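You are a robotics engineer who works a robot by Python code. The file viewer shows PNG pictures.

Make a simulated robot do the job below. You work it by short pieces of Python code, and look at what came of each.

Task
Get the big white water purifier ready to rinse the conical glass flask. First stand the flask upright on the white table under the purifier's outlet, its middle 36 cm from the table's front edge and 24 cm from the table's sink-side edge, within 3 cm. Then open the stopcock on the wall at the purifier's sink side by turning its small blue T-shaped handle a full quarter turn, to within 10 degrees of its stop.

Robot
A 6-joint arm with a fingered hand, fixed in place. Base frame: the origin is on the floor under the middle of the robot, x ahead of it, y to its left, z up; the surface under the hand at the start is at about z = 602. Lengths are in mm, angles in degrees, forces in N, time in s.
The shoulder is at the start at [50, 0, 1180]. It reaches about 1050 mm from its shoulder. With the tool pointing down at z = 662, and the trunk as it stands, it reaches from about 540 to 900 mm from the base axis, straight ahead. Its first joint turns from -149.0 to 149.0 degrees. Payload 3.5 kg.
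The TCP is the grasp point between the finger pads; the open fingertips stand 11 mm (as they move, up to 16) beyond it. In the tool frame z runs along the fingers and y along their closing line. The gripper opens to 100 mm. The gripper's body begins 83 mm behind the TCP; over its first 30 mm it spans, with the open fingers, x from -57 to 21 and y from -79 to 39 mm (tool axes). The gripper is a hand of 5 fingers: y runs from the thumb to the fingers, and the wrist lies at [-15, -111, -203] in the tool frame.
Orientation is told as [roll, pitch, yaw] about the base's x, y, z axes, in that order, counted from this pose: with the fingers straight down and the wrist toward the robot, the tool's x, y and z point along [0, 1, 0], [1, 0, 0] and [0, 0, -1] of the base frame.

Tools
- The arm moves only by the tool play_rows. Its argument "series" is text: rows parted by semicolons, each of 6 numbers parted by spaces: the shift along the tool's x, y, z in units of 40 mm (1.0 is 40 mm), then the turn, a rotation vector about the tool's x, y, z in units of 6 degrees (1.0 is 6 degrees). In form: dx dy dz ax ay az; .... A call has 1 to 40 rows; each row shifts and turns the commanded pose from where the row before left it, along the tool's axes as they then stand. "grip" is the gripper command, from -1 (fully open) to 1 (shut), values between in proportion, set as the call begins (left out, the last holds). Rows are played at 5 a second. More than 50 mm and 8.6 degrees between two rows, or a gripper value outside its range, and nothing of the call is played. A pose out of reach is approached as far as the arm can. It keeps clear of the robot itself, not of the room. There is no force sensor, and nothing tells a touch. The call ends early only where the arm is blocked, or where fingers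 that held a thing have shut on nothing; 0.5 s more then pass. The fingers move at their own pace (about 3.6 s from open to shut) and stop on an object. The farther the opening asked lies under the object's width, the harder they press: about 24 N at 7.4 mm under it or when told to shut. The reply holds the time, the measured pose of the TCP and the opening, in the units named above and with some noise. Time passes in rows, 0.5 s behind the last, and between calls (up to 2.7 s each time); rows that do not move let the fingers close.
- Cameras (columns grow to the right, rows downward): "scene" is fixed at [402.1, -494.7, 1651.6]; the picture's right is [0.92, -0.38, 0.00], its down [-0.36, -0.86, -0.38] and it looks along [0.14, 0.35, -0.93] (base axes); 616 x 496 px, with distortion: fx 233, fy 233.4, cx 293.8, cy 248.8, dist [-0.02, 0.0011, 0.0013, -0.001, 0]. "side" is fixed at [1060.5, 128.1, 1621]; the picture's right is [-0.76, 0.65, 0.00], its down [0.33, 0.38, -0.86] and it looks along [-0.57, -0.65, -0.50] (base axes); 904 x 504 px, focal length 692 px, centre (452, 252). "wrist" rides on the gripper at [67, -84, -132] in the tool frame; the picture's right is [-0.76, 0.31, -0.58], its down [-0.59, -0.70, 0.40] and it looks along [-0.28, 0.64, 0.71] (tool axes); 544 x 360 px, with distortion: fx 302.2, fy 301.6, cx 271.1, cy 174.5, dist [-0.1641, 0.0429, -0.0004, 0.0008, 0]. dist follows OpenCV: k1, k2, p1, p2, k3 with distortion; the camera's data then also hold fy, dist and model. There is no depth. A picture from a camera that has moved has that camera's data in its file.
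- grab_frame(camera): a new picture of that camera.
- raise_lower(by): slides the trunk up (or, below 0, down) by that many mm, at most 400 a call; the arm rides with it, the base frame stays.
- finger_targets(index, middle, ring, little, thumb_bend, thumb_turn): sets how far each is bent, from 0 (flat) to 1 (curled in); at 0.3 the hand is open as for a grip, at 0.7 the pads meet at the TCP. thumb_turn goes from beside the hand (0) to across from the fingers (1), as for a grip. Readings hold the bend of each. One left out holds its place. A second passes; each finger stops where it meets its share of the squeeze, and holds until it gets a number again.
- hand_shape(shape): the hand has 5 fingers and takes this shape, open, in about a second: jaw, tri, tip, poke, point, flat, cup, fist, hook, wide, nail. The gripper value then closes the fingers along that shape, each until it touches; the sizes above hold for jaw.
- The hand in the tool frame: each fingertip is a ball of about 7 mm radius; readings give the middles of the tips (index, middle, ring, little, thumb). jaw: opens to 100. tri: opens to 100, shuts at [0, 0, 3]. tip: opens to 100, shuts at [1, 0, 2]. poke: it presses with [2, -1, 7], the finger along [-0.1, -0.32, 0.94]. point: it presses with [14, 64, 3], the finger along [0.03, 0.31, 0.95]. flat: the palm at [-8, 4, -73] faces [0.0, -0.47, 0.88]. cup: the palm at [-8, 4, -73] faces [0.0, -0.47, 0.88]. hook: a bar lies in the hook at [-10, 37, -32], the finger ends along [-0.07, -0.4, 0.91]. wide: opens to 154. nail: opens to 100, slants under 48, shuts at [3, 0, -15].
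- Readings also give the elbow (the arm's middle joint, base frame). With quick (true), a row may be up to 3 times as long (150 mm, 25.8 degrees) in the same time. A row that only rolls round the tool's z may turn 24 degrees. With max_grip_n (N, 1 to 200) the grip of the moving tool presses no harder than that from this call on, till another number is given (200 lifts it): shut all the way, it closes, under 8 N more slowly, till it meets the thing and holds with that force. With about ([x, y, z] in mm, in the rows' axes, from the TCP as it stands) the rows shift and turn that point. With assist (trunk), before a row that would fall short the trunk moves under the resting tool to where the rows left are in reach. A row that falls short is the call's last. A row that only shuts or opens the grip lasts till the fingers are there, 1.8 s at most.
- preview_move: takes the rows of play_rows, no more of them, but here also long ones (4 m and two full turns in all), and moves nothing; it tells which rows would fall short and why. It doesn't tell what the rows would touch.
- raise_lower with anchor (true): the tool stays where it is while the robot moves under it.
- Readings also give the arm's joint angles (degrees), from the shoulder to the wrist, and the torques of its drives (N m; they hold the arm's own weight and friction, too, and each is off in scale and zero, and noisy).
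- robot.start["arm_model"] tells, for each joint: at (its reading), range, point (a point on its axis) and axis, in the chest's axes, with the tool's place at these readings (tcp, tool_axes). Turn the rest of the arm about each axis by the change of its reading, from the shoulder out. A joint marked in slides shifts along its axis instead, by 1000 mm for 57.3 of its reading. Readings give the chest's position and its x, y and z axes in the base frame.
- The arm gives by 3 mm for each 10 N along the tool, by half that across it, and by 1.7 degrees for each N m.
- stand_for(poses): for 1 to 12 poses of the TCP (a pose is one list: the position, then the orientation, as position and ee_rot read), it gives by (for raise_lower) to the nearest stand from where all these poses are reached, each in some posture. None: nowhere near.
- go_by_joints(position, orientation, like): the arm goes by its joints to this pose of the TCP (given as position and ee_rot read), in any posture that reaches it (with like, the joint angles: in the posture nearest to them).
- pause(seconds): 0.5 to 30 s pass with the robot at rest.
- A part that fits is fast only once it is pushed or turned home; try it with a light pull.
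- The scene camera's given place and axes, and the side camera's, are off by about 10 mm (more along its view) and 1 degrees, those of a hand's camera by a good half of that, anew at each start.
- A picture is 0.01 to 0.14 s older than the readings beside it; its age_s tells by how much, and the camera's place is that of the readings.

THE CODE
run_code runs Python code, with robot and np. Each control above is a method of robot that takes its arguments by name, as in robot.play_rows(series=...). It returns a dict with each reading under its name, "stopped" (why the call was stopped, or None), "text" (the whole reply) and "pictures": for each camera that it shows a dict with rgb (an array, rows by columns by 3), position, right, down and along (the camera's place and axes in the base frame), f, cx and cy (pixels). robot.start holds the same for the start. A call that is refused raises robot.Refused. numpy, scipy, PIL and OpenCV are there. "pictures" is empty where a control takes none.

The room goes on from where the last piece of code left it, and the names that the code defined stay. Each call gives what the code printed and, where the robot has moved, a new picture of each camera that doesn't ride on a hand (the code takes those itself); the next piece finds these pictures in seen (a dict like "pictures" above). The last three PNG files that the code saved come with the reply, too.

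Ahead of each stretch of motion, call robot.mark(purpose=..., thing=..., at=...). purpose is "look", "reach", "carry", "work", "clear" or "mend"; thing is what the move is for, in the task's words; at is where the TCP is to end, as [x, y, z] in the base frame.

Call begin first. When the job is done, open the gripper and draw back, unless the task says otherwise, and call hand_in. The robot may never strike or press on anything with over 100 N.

Request:
begin()

```text
The code runs in /workdir/runs/start0.
time_s: 0.0
position: [747.3, -62.3, 1240.9]
ee_rot: [-0.1, 0.0, -0.1]
gripper_width: 99.8
shape: jaw
bend: [0.3, 0.3, 0.3, 0.3, 0.3, 0.98]
fingertips: [[5.7, 55.7, -0.1], [-11.3, 57.2, 3.7], [-27.6, 56.5, 0.0], [-42.9, 52.6, -21.6], [0.3, -58.0, 2.6]]
joint angles: [7.6, 113.9, 0.0, 9.6, 4.7, -77.2, -7.1]
joint torques: [-2.58, 14.98, 2.59, 15.12, 0.2, 0.96, 0.02]
elbow: [546.5, -66.3, 1404.2]
trunk travel left (down, up): [-675.0, 35.0]
chest position: [-0.2, 0.4, 1179.5]
chest axes: [[1.0, 0.0, 0.0005], [0.0, 1.0, -0.0005], [-0.0005, 0.0005, 1.0]]
at 0 s; pictures: scene, side
```

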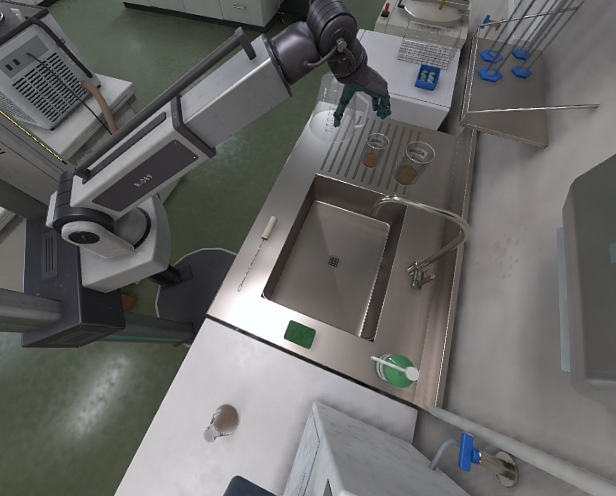

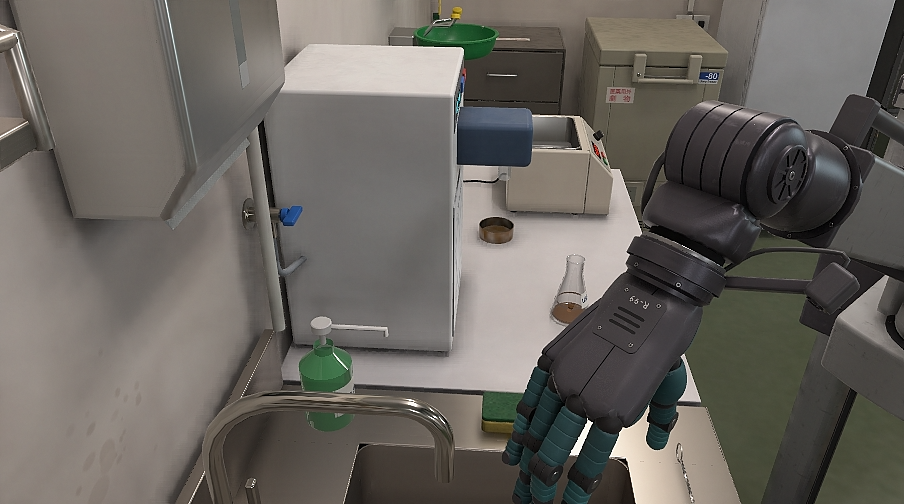

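```python
import json, cv2
from PIL import Image
s=robot.start
for k,v in s.items():
    if k=='pictures':
        for c,p in v.items():
            print(c,{a:(b if a!='rgb' else b.shape) for a,b in p.items()})
    else: print(k,v)
w=robot.grab_frame(camera='wrist')
print({a:(b if a!='rgb' else b.shape) for a,b in w['pictures']['wrist'].items()})
def save(p,name,box=None,sc=2):
    im=Image.fromarray(p['rgb'] if isinstance(p,dict) else p)
    if box: im=im.crop(box)
    im=im.resize((int(im.width*sc),int(im.height*sc)),Image.BICUBIC); im.save(name)
save(s['pictures']['scene'],'a.png',sc=2.5)
save(s['pictures']['side'],'b.png',sc=2)
save(w['pictures']['wrist'],'c.png',sc=2)
```

```text
stopped None
text time_s: 0.0
position: [747.3, -62.3, 1240.9]
ee_rot: [-0.1, 0.0, -0.1]
gripper_width: 99.8
shape: jaw
bend: [0.3, 0.3, 0.3, 0.3, 0.3, 0.98]
fingertips: [[5.7, 55.7, -0.1], [-11.3, 57.2, 3.7], [-27.6, 56.5, 0.0], [-42.9, 52.6, -21.6], [0.3, -58.0, 2.6]]
joint angles: [7.6, 113.9, 0.0, 9.6, 4.7, -77.2, -7.1]
joint torques: [-2.58, 14.98, 2.59, 15.12, 0.2, 0.96, 0.02]
elbow: [546.5, -66.3, 1404.2]
trunk travel left (down, up): [-675.0, 35.0]
chest position: [-0.2, 0.4, 1179.5]
chest axes: [[1.0, 0.0, 0.0005], [0.0, 1.0, -0.0005], [-0.0005, 0.0005, 1.0]]
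time_s 0.0
position [747.3, -62.3, 1240.9]
ee_rot [-0.1, 0.0, -0.1]
gripper_width 99.8
shape jaw
bend [0.3, 0.3, 0.3, 0.3, 0.3, 0.98]
fingertips [[5.7, 55.7, -0.1], [-11.3, 57.2, 3.7], [-27.6, 56.5, 0.0], [-42.9, 52.6, -21.6], [0.3, -58.0, 2.6]]
joint angles [7.6, 113.9, 0.0, 9.6, 4.7, -77.2, -7.1]
joint torques [-2.58, 14.98, 2.59, 15.12, 0.2, 0.96, 0.02]
elbow [546.5, -66.3, 1404.2]
trunk travel left (down, up) [-675.0, 35.0]
chest position [-0.2, 0.4, 1179.5]
chest axes [[1.0, 0.0, 0.0005], [0.0, 1.0, -0.0005], [-0.0005, 0.0005, 1.0]]
scene {'position': array([ 402.1, -494.7, 1651.6]), 'right': array([ 0.9235, -0.3837,  0.    ]), 'down': array([-0.3553, -0.8551, -0.3776]), 'along': array([ 0.1449,  0.3487, -0.926 ]), 'f': 233.0, 'cx': 293.8, 'cy': 248.8, 'fy': 233.4, 'dist': array([-0.02  ,  0.0011,  0.0013, -0.001 ,  0.    ]), 'model': 'radial', 'age_s': 0.048, 'rgb': (496, 616, 3)}
wrist {'position': array([ 661.5,    4.6, 1372.7]), 'right': array([ 0.3058, -0.7568,  0.5777]), 'down': array([-0.7025, -0.5889, -0.3994]), 'along': array([ 0.6426, -0.2837, -0.7118]), 'f': 302.2, 'cx': 271.1, 'cy': 174.5, 'fy': 301.6, 'dist': array([-0.1641,  0.0429, -0.0004,  0.0008,  0.    ]), 'model': 'radial', 'age_s': 0.028, 'rgb': (360, 544, 3)}
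side {'position': array([1060.5,  128.1, 1621. ]), 'right': array([-0.7569,  0.6535,  0.    ]), 'down': array([ 0.3282,  0.3802, -0.8647]), 'along': array([-0.5651, -0.6545, -0.5022]), 'f': 692.4, 'cx': 452.0, 'cy': 252.0, 'age_s': 0.05, 'rgb': (504, 904, 3)}
arm_model {'at': [7.57, 113.95, 0.0, 9.65, 4.66, -77.23, -7.08], 'range': [[-147.0, 147.0], [38.0, 138.0], [0.0, 0.0], [0.0, 19.0], [-164.0, 164.0], [-115.0, 115.0], [-172.0, 172.0]], 'point': [[50.6, -0.5, -129.7], [50.6, -0.6, 0.3], [376.8, -44.0, 146.2], [547.5, -66.7, 222.5], [547.5, -66.7, 222.5], [638.1, -78.8, 263.1], [677.2, -78.7, 211.1]], 'axis': [[-0.0005, 0.0005, -1.0], [-0.1317, -0.9913, -0.0004], [0.0, 0.0, 0.0], [0.9062, -0.1206, 0.4053], [0.9062, -0.1206, 0.4053], [-0.0986, -0.9923, -0.0747], [0.6014, 0.0004, -0.7989]], 'slides': [False, False, False, True, False, False, False], 'tcp': [749.3, -63.7, 60.1], 'tool_axes': [[0.0001, 1.0, 0.0006], [1.0, -0.0001, -0.0005], [-0.0005, 0.0006, -1.0]]}
{'position': array([ 661.5,    4.6, 1372.7]), 'right': array([ 0.3058, -0.7568,  0.5777]), 'down': array([-0.7025, -0.5889, -0.3994]), 'along': array([ 0.6426, -0.2837, -0.7118]), 'f': 302.2, 'cx': 271.1, 'cy': 174.5, 'fy': 301.6, 'dist': array([-0.1641,  0.0429, -0.0004,  0.0008,  0.    ]), 'model': 'radial', 'age_s': 0.028, 'rgb': (360, 544, 3)}
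at 0 s; pictures: a.png, b.png, c.png
```

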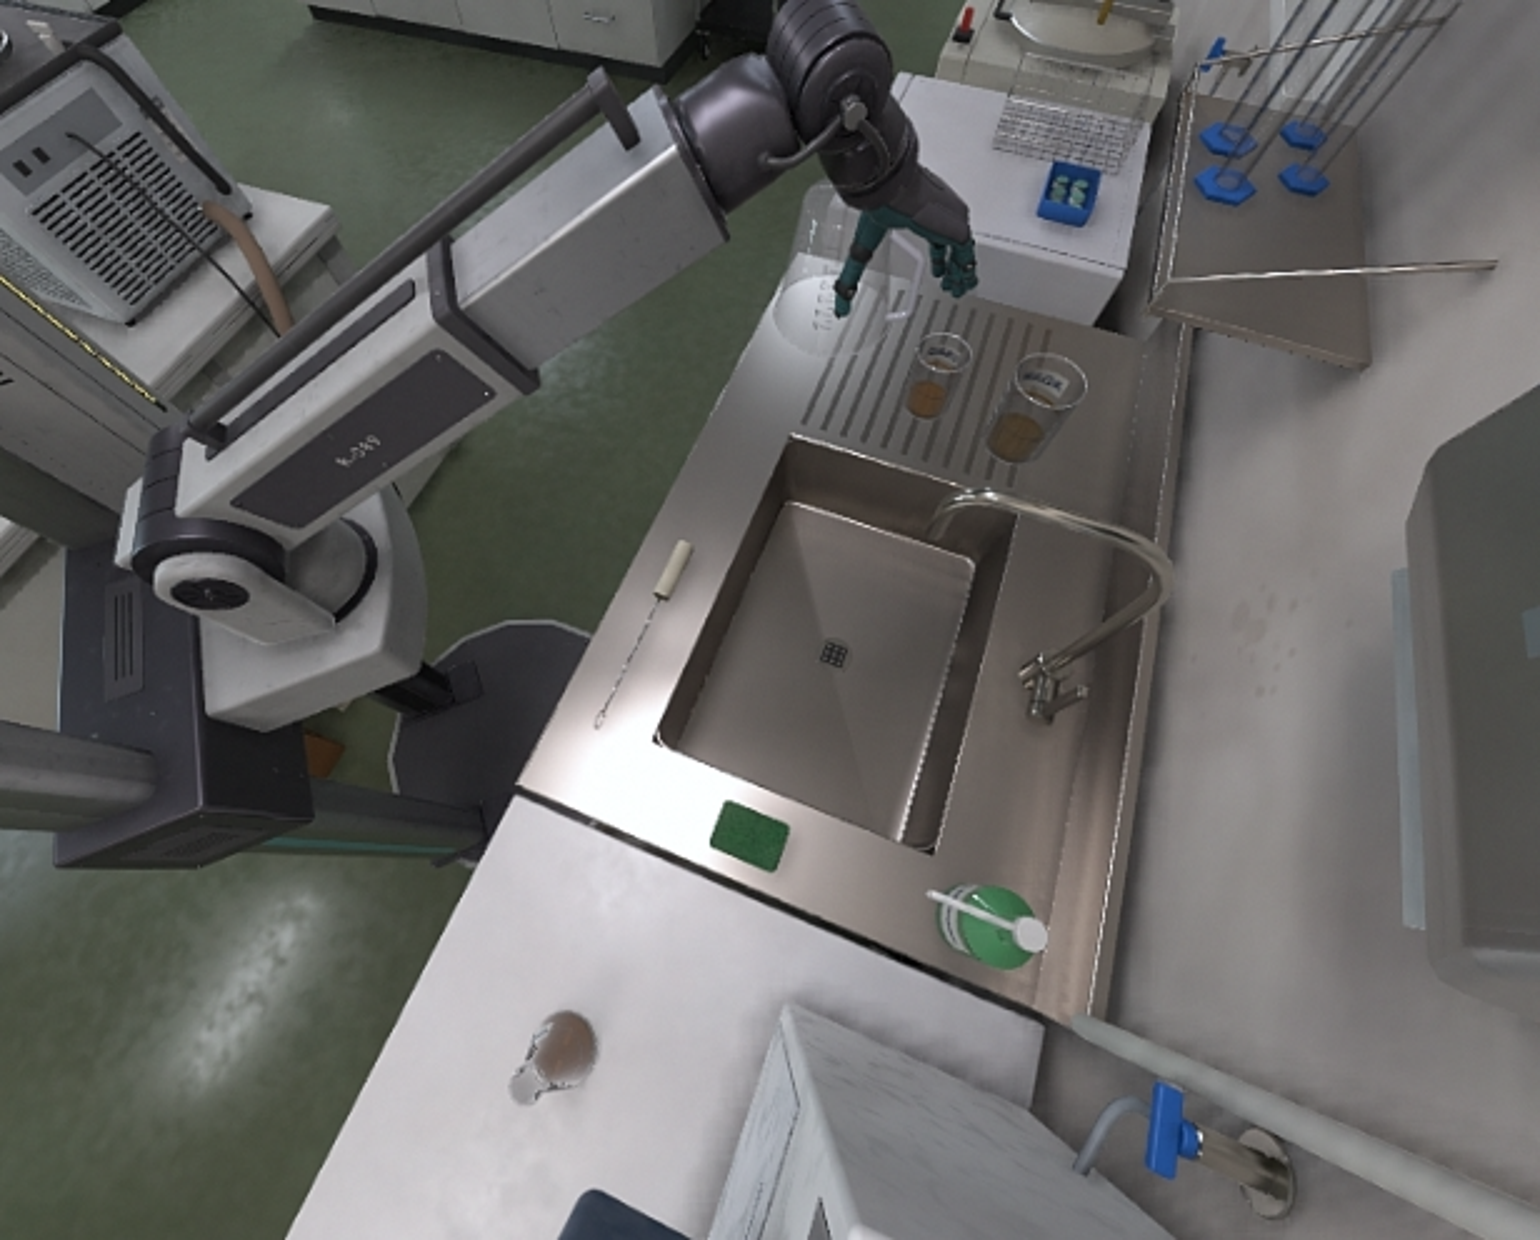

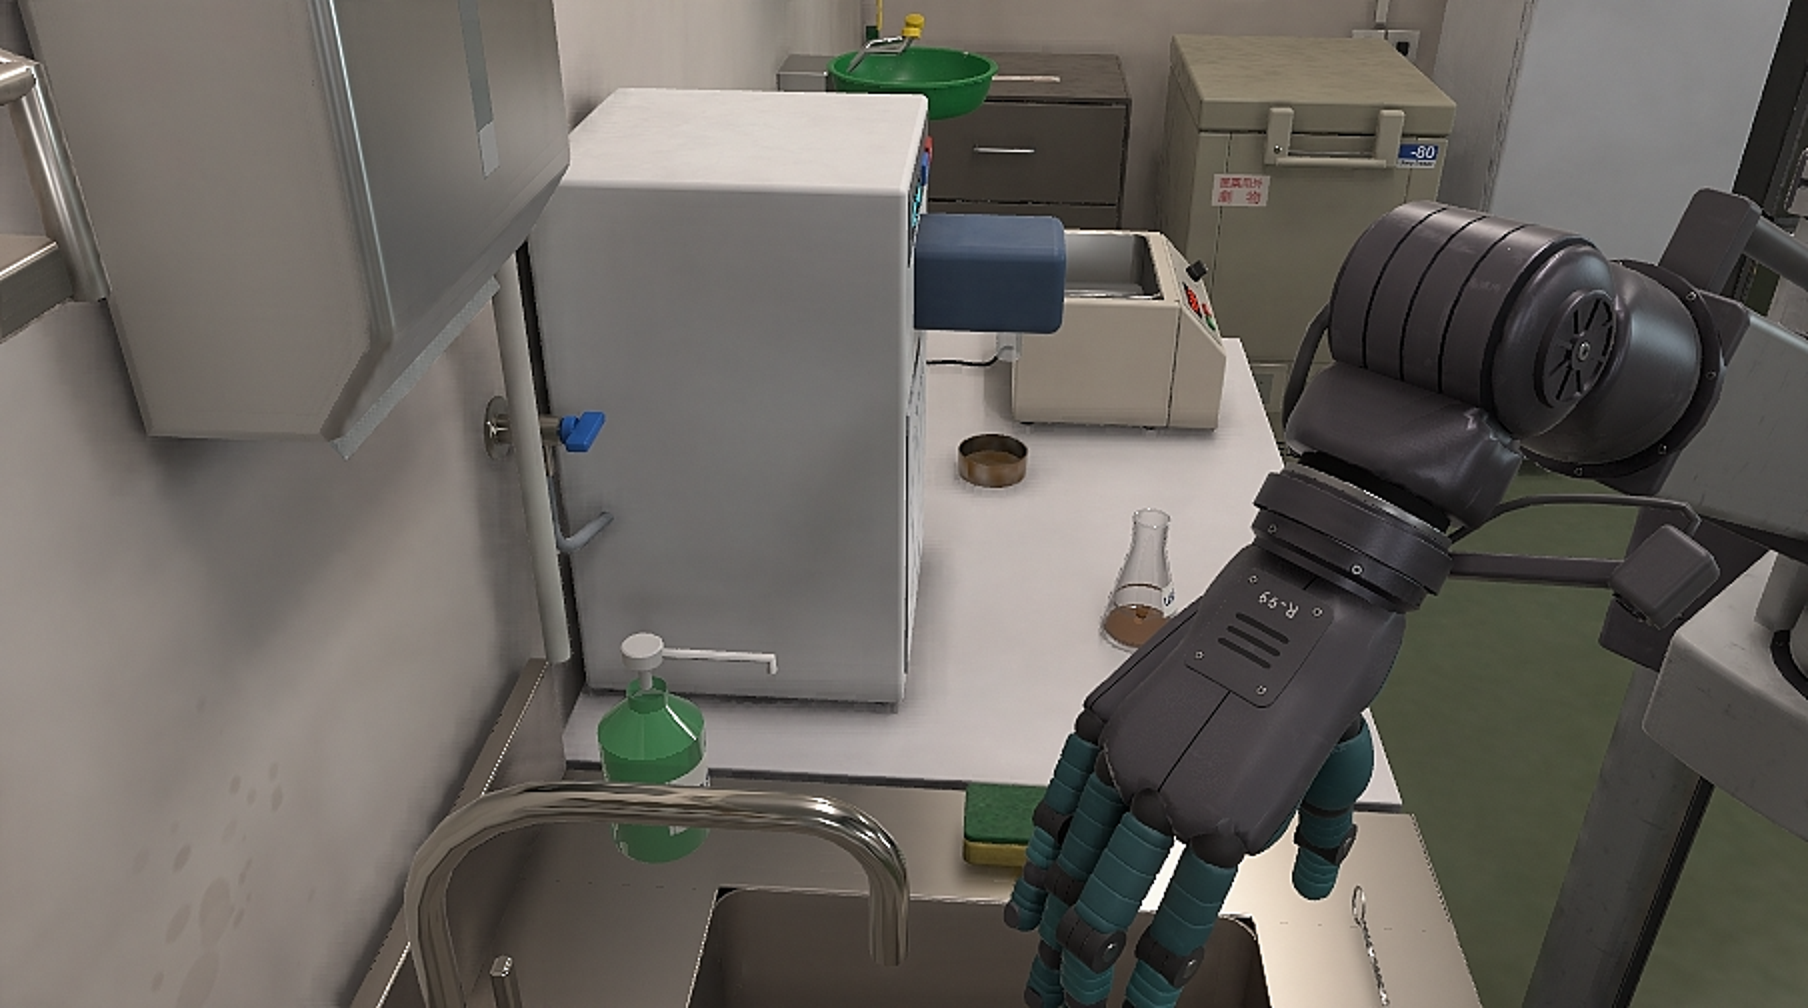

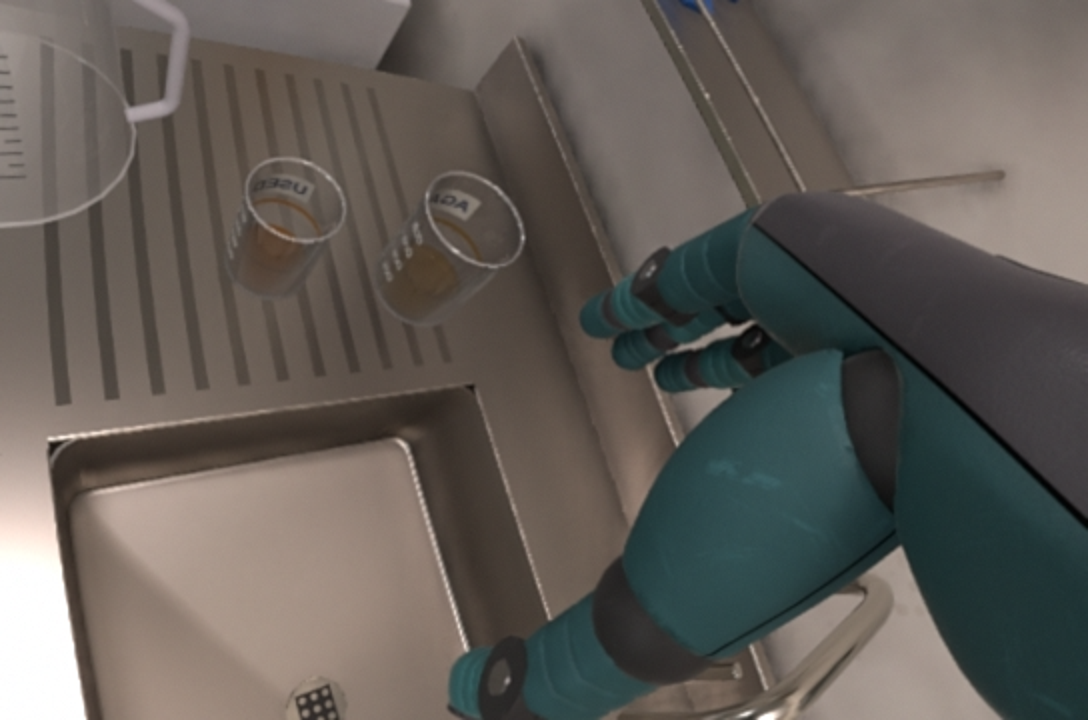

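```python
P0={c:s['pictures'][c] for c in s['pictures']}
def K(p):
    return np.array([[p['f'],0,p['cx']],[0,p.get('fy',p['f']),p['cy']],[0,0,1.]])
def Rc(p): return np.array([p['right'],p['down'],p['along']],float)
def ray(p,uv):
    d=np.array(p.get('dist',np.zeros(5)),float)
    n=cv2.undistortPointsIter(np.array([[uv]],float),K(p),d,None,None,(cv2.TERM_CRITERIA_COUNT|cv2.TERM_CRITERIA_EPS,100,1e-9))[0,0]
    v=Rc(p).T@np.array([n[0],n[1],1]); return np.array(p['position'],float),v/np.linalg.norm(v)
def proj(p,X):
    X=np.atleast_2d(np.array(X,float)); c=(X-p['position'])@Rc(p).T
    d=np.array(p.get('dist',np.zeros(5)),float)
    return cv2.projectPoints(c,np.zeros(3),np.zeros(3),K(p),d)[0][:,0]
def tri(*obs):
    A=np.zeros((3,3));b=np.zeros(3);rs=[]
    for p,uv in obs:
        o,v=ray(p,uv);M=np.eye(3)-np.outer(v,v);A+=M;b+=M@o;rs.append((o,M))
    X=np.linalg.solve(A,b); return X.round(1),[round(float(np.linalg.norm(M@(X-o))),1) for o,M in rs]
def onz(p,uv,z):
    o,v=ray(p,uv); return (o+v*(z-o[2])/v[2]).round(1)
from PIL import ImageDraw
def crop(p,name,box,sc=8,step=10,pts=None):
    im=Image.fromarray(p['rgb']).crop(box); im=im.resize((int(im.width*sc),int(im.height*sc)),Image.BICUBIC)
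    d=ImageDraw.Draw(im)
    for x in range((box[0]//step+1)*step,box[2],step):
        X=(x-box[0]+.5)*sc; d.line([X,0,X,8],fill='yellow'); d.text((X+2,8),str(x),fill='yellow')
        for y in range((box[1]//step+1)*step,box[3],step):
            Y=(y-box[1]+.5)*sc; d.ellipse([X-1,Y-1,X+1,Y+1],fill='yellow')
    for y in range((box[1]//step+1)*step,box[3],step):
        Y=(y-box[1]+.5)*sc; d.line([0,Y,8,Y],fill='yellow'); d.text((10,Y-5),str(y),fill='yellow')
    if pts is not None:
        for u,v in pts:
            X=(u-box[0]+.5)*sc;Y=(v-box[1]+.5)*sc; d.ellipse([X-1.5,Y-1.5,X+1.5,Y+1.5],fill='red')
    im.save(name)
def avg(cam,n=8):
    ps=[robot.grab_frame(camera=cam)['pictures'][cam] for i in range(n)]
    p=dict(ps[-1]); p['rgb']=np.mean([q['rgb'] for q in ps],0).round().astype(np.uint8)
    for k in ('position','right','down','along'): p[k]=np.mean([q[k] for q in ps],0)
    return p
SC=avg('scene');SD=avg('side');W0=avg('wrist')
crop(SC,'a.png',(180,290,440,496),5,20)
crop(SD,'b.png',(220,160,480,420),5,20)
crop(SC,'c.png',(410,396,540,496),10,10)
```

```text
at 0 s; pictures: a.png, b.png, c.png
```

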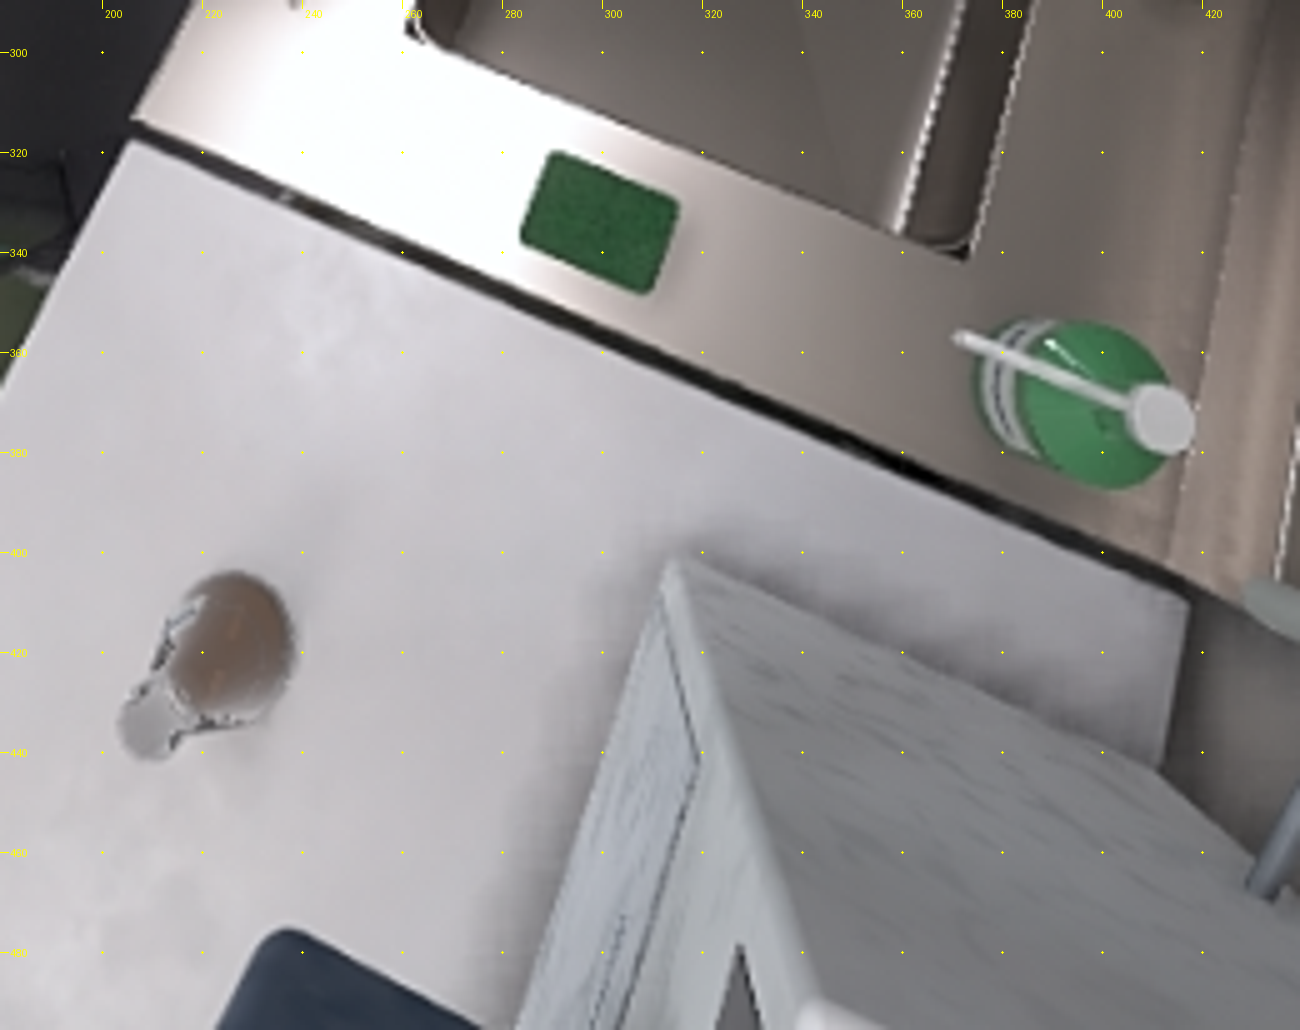

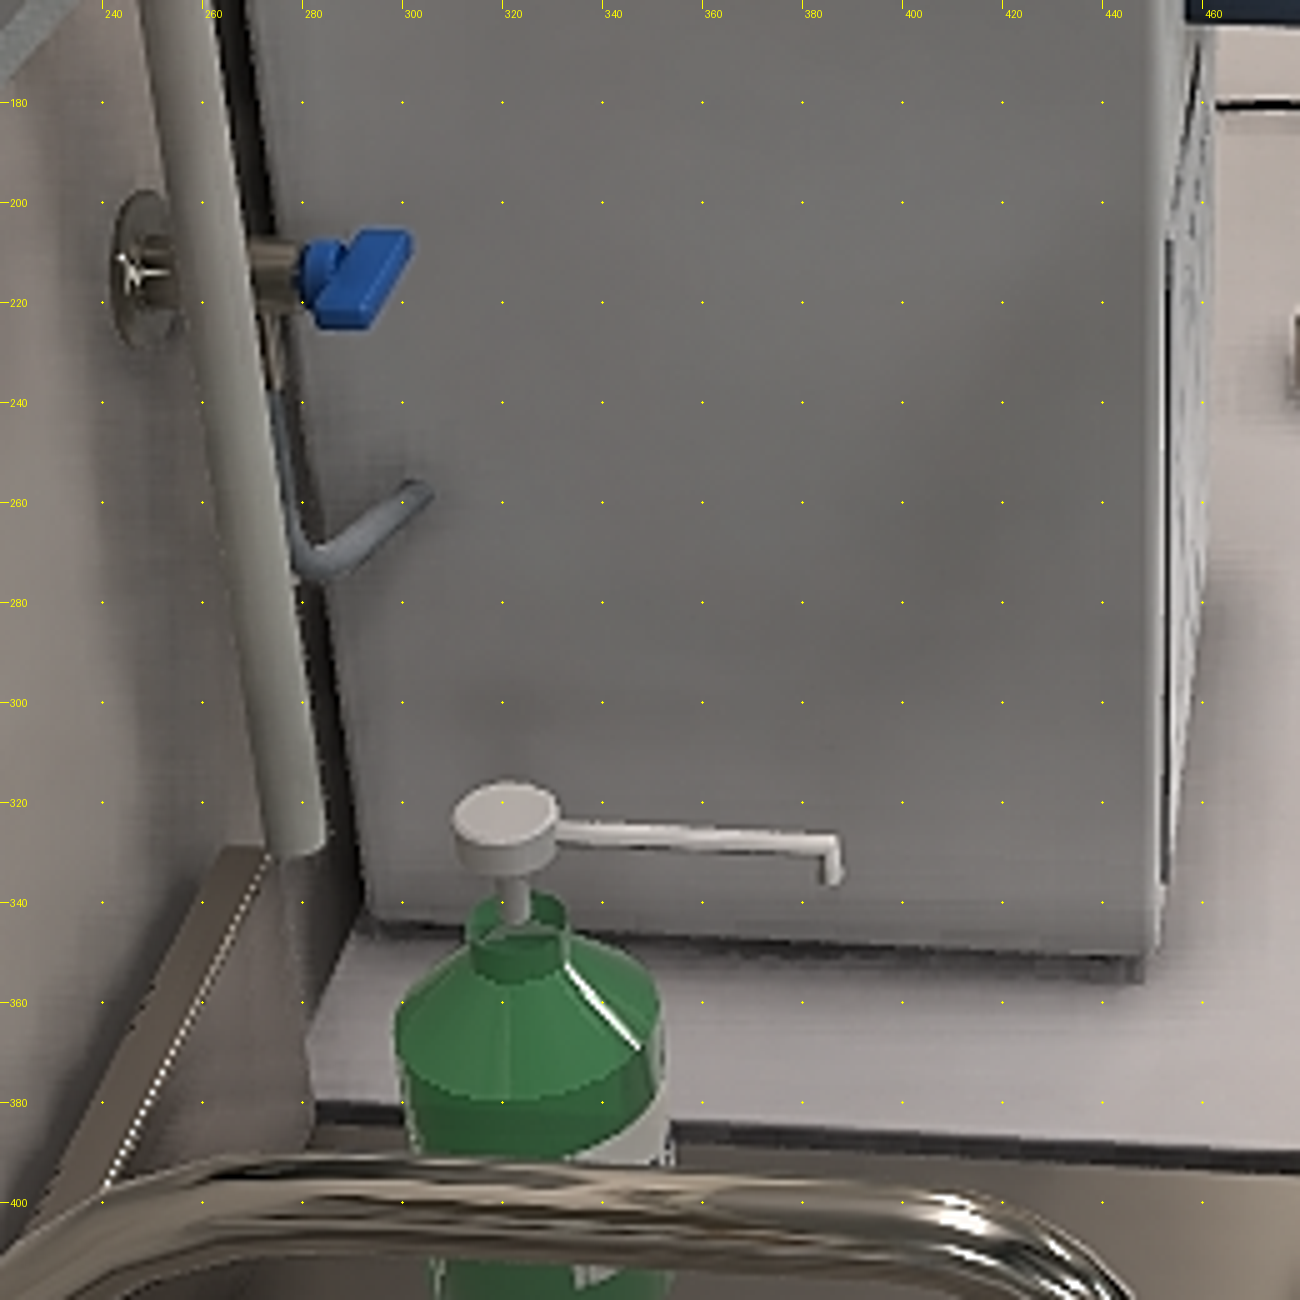

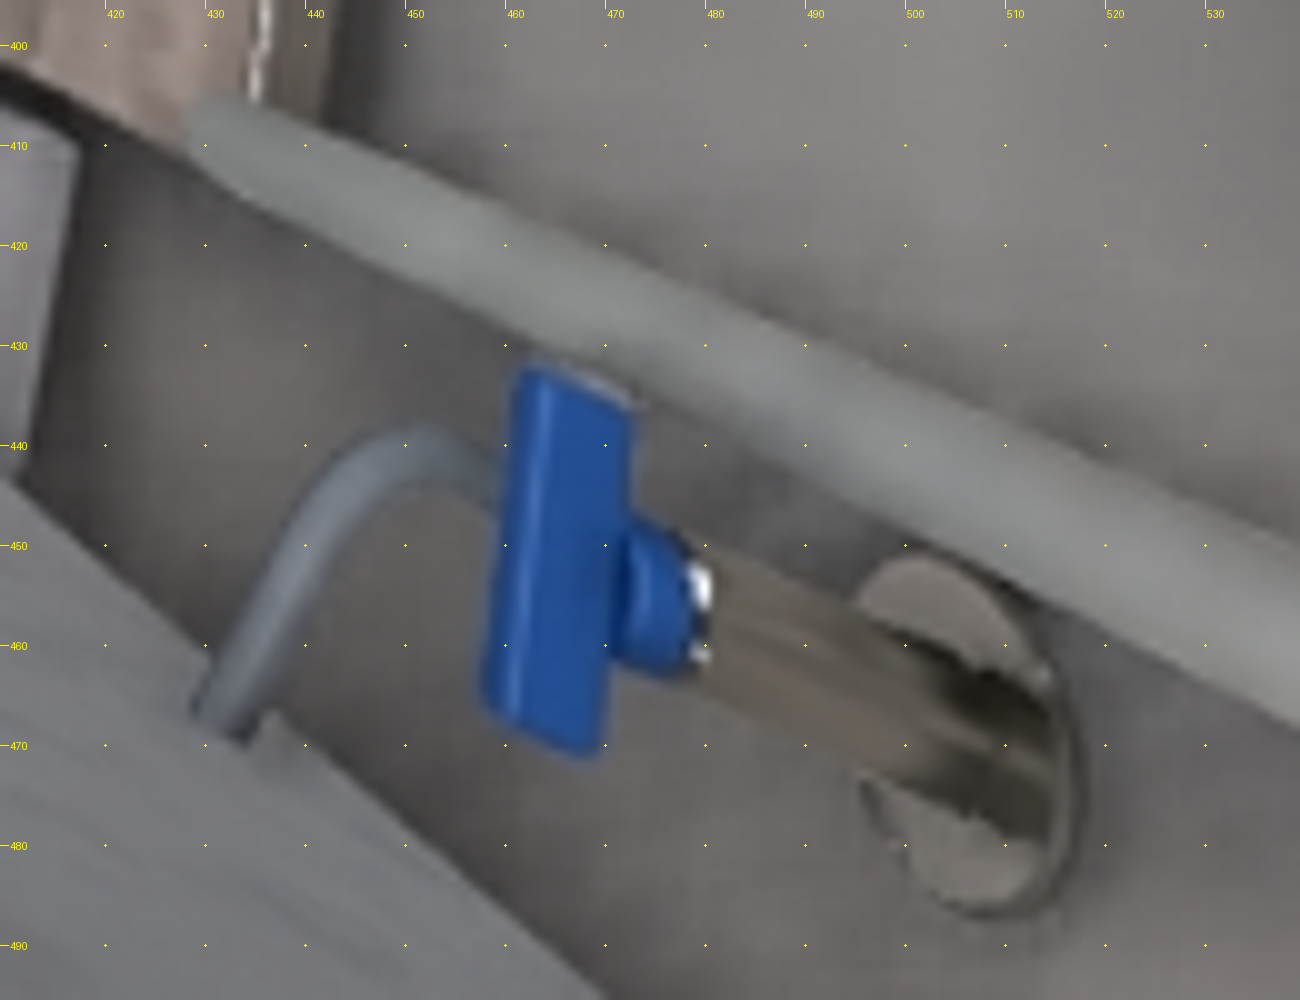

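```python
crop(SD,'a.png',(530,240,620,340),11,10)
crop(SD,'b.png',(330,330,740,504),4,20)
crop(SC,'c.png',(190,390,260,455),14,10)
```

```text
at 0 s; pictures: a.png, b.png, c.png
```

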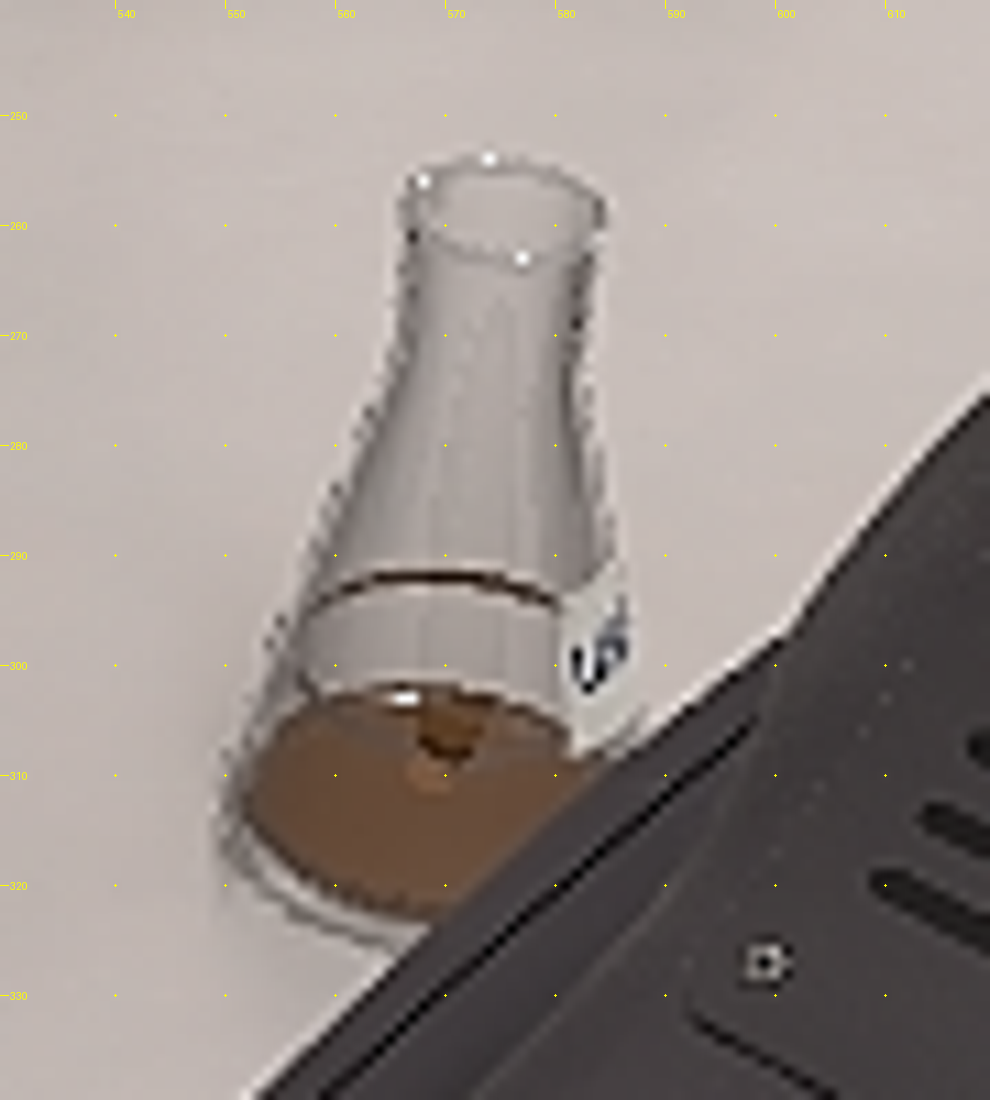

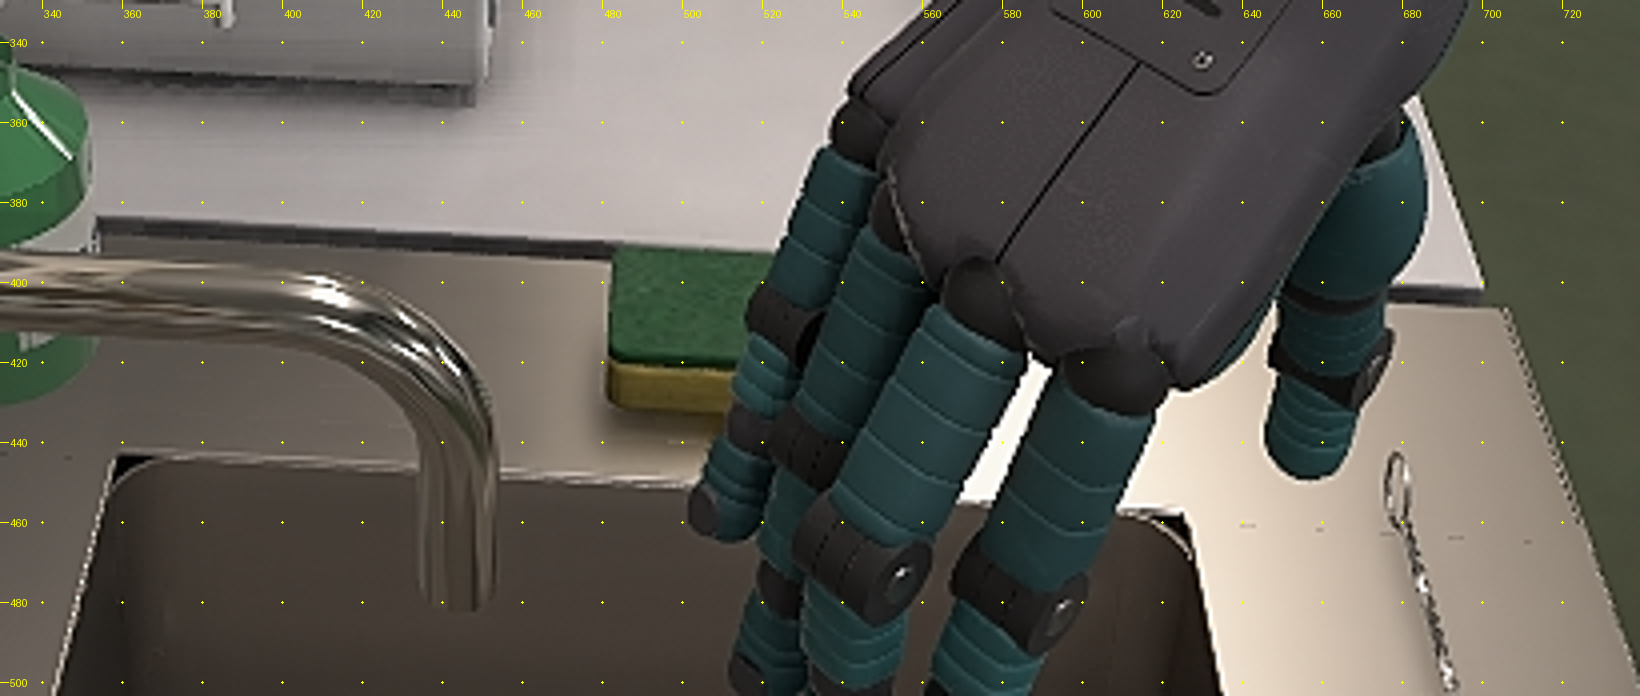

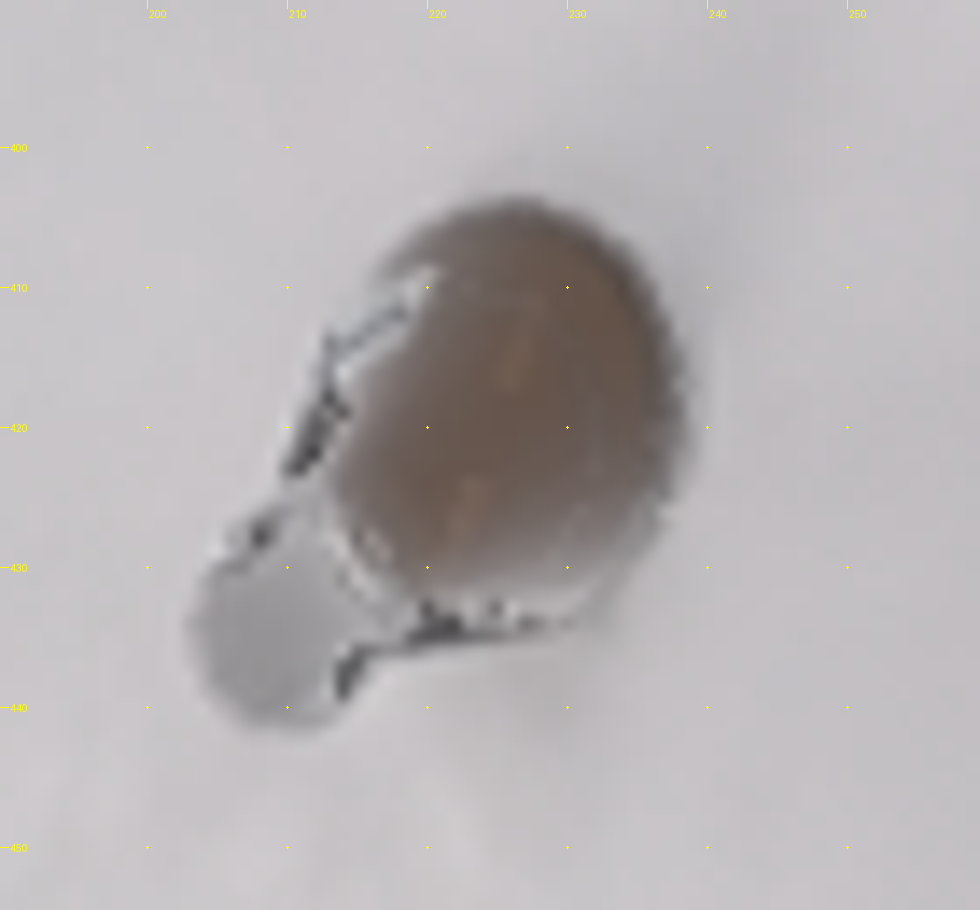

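```python
crop(SC,'a.png',(300,70,480,220),8,10)
crop(W0,'b.png',(0,0,544,360),3,20)
crop(SD,'c.png',(440,30,640,260),6,10)
```

```text
at 0 s; pictures: a.png, b.png, c.png
```

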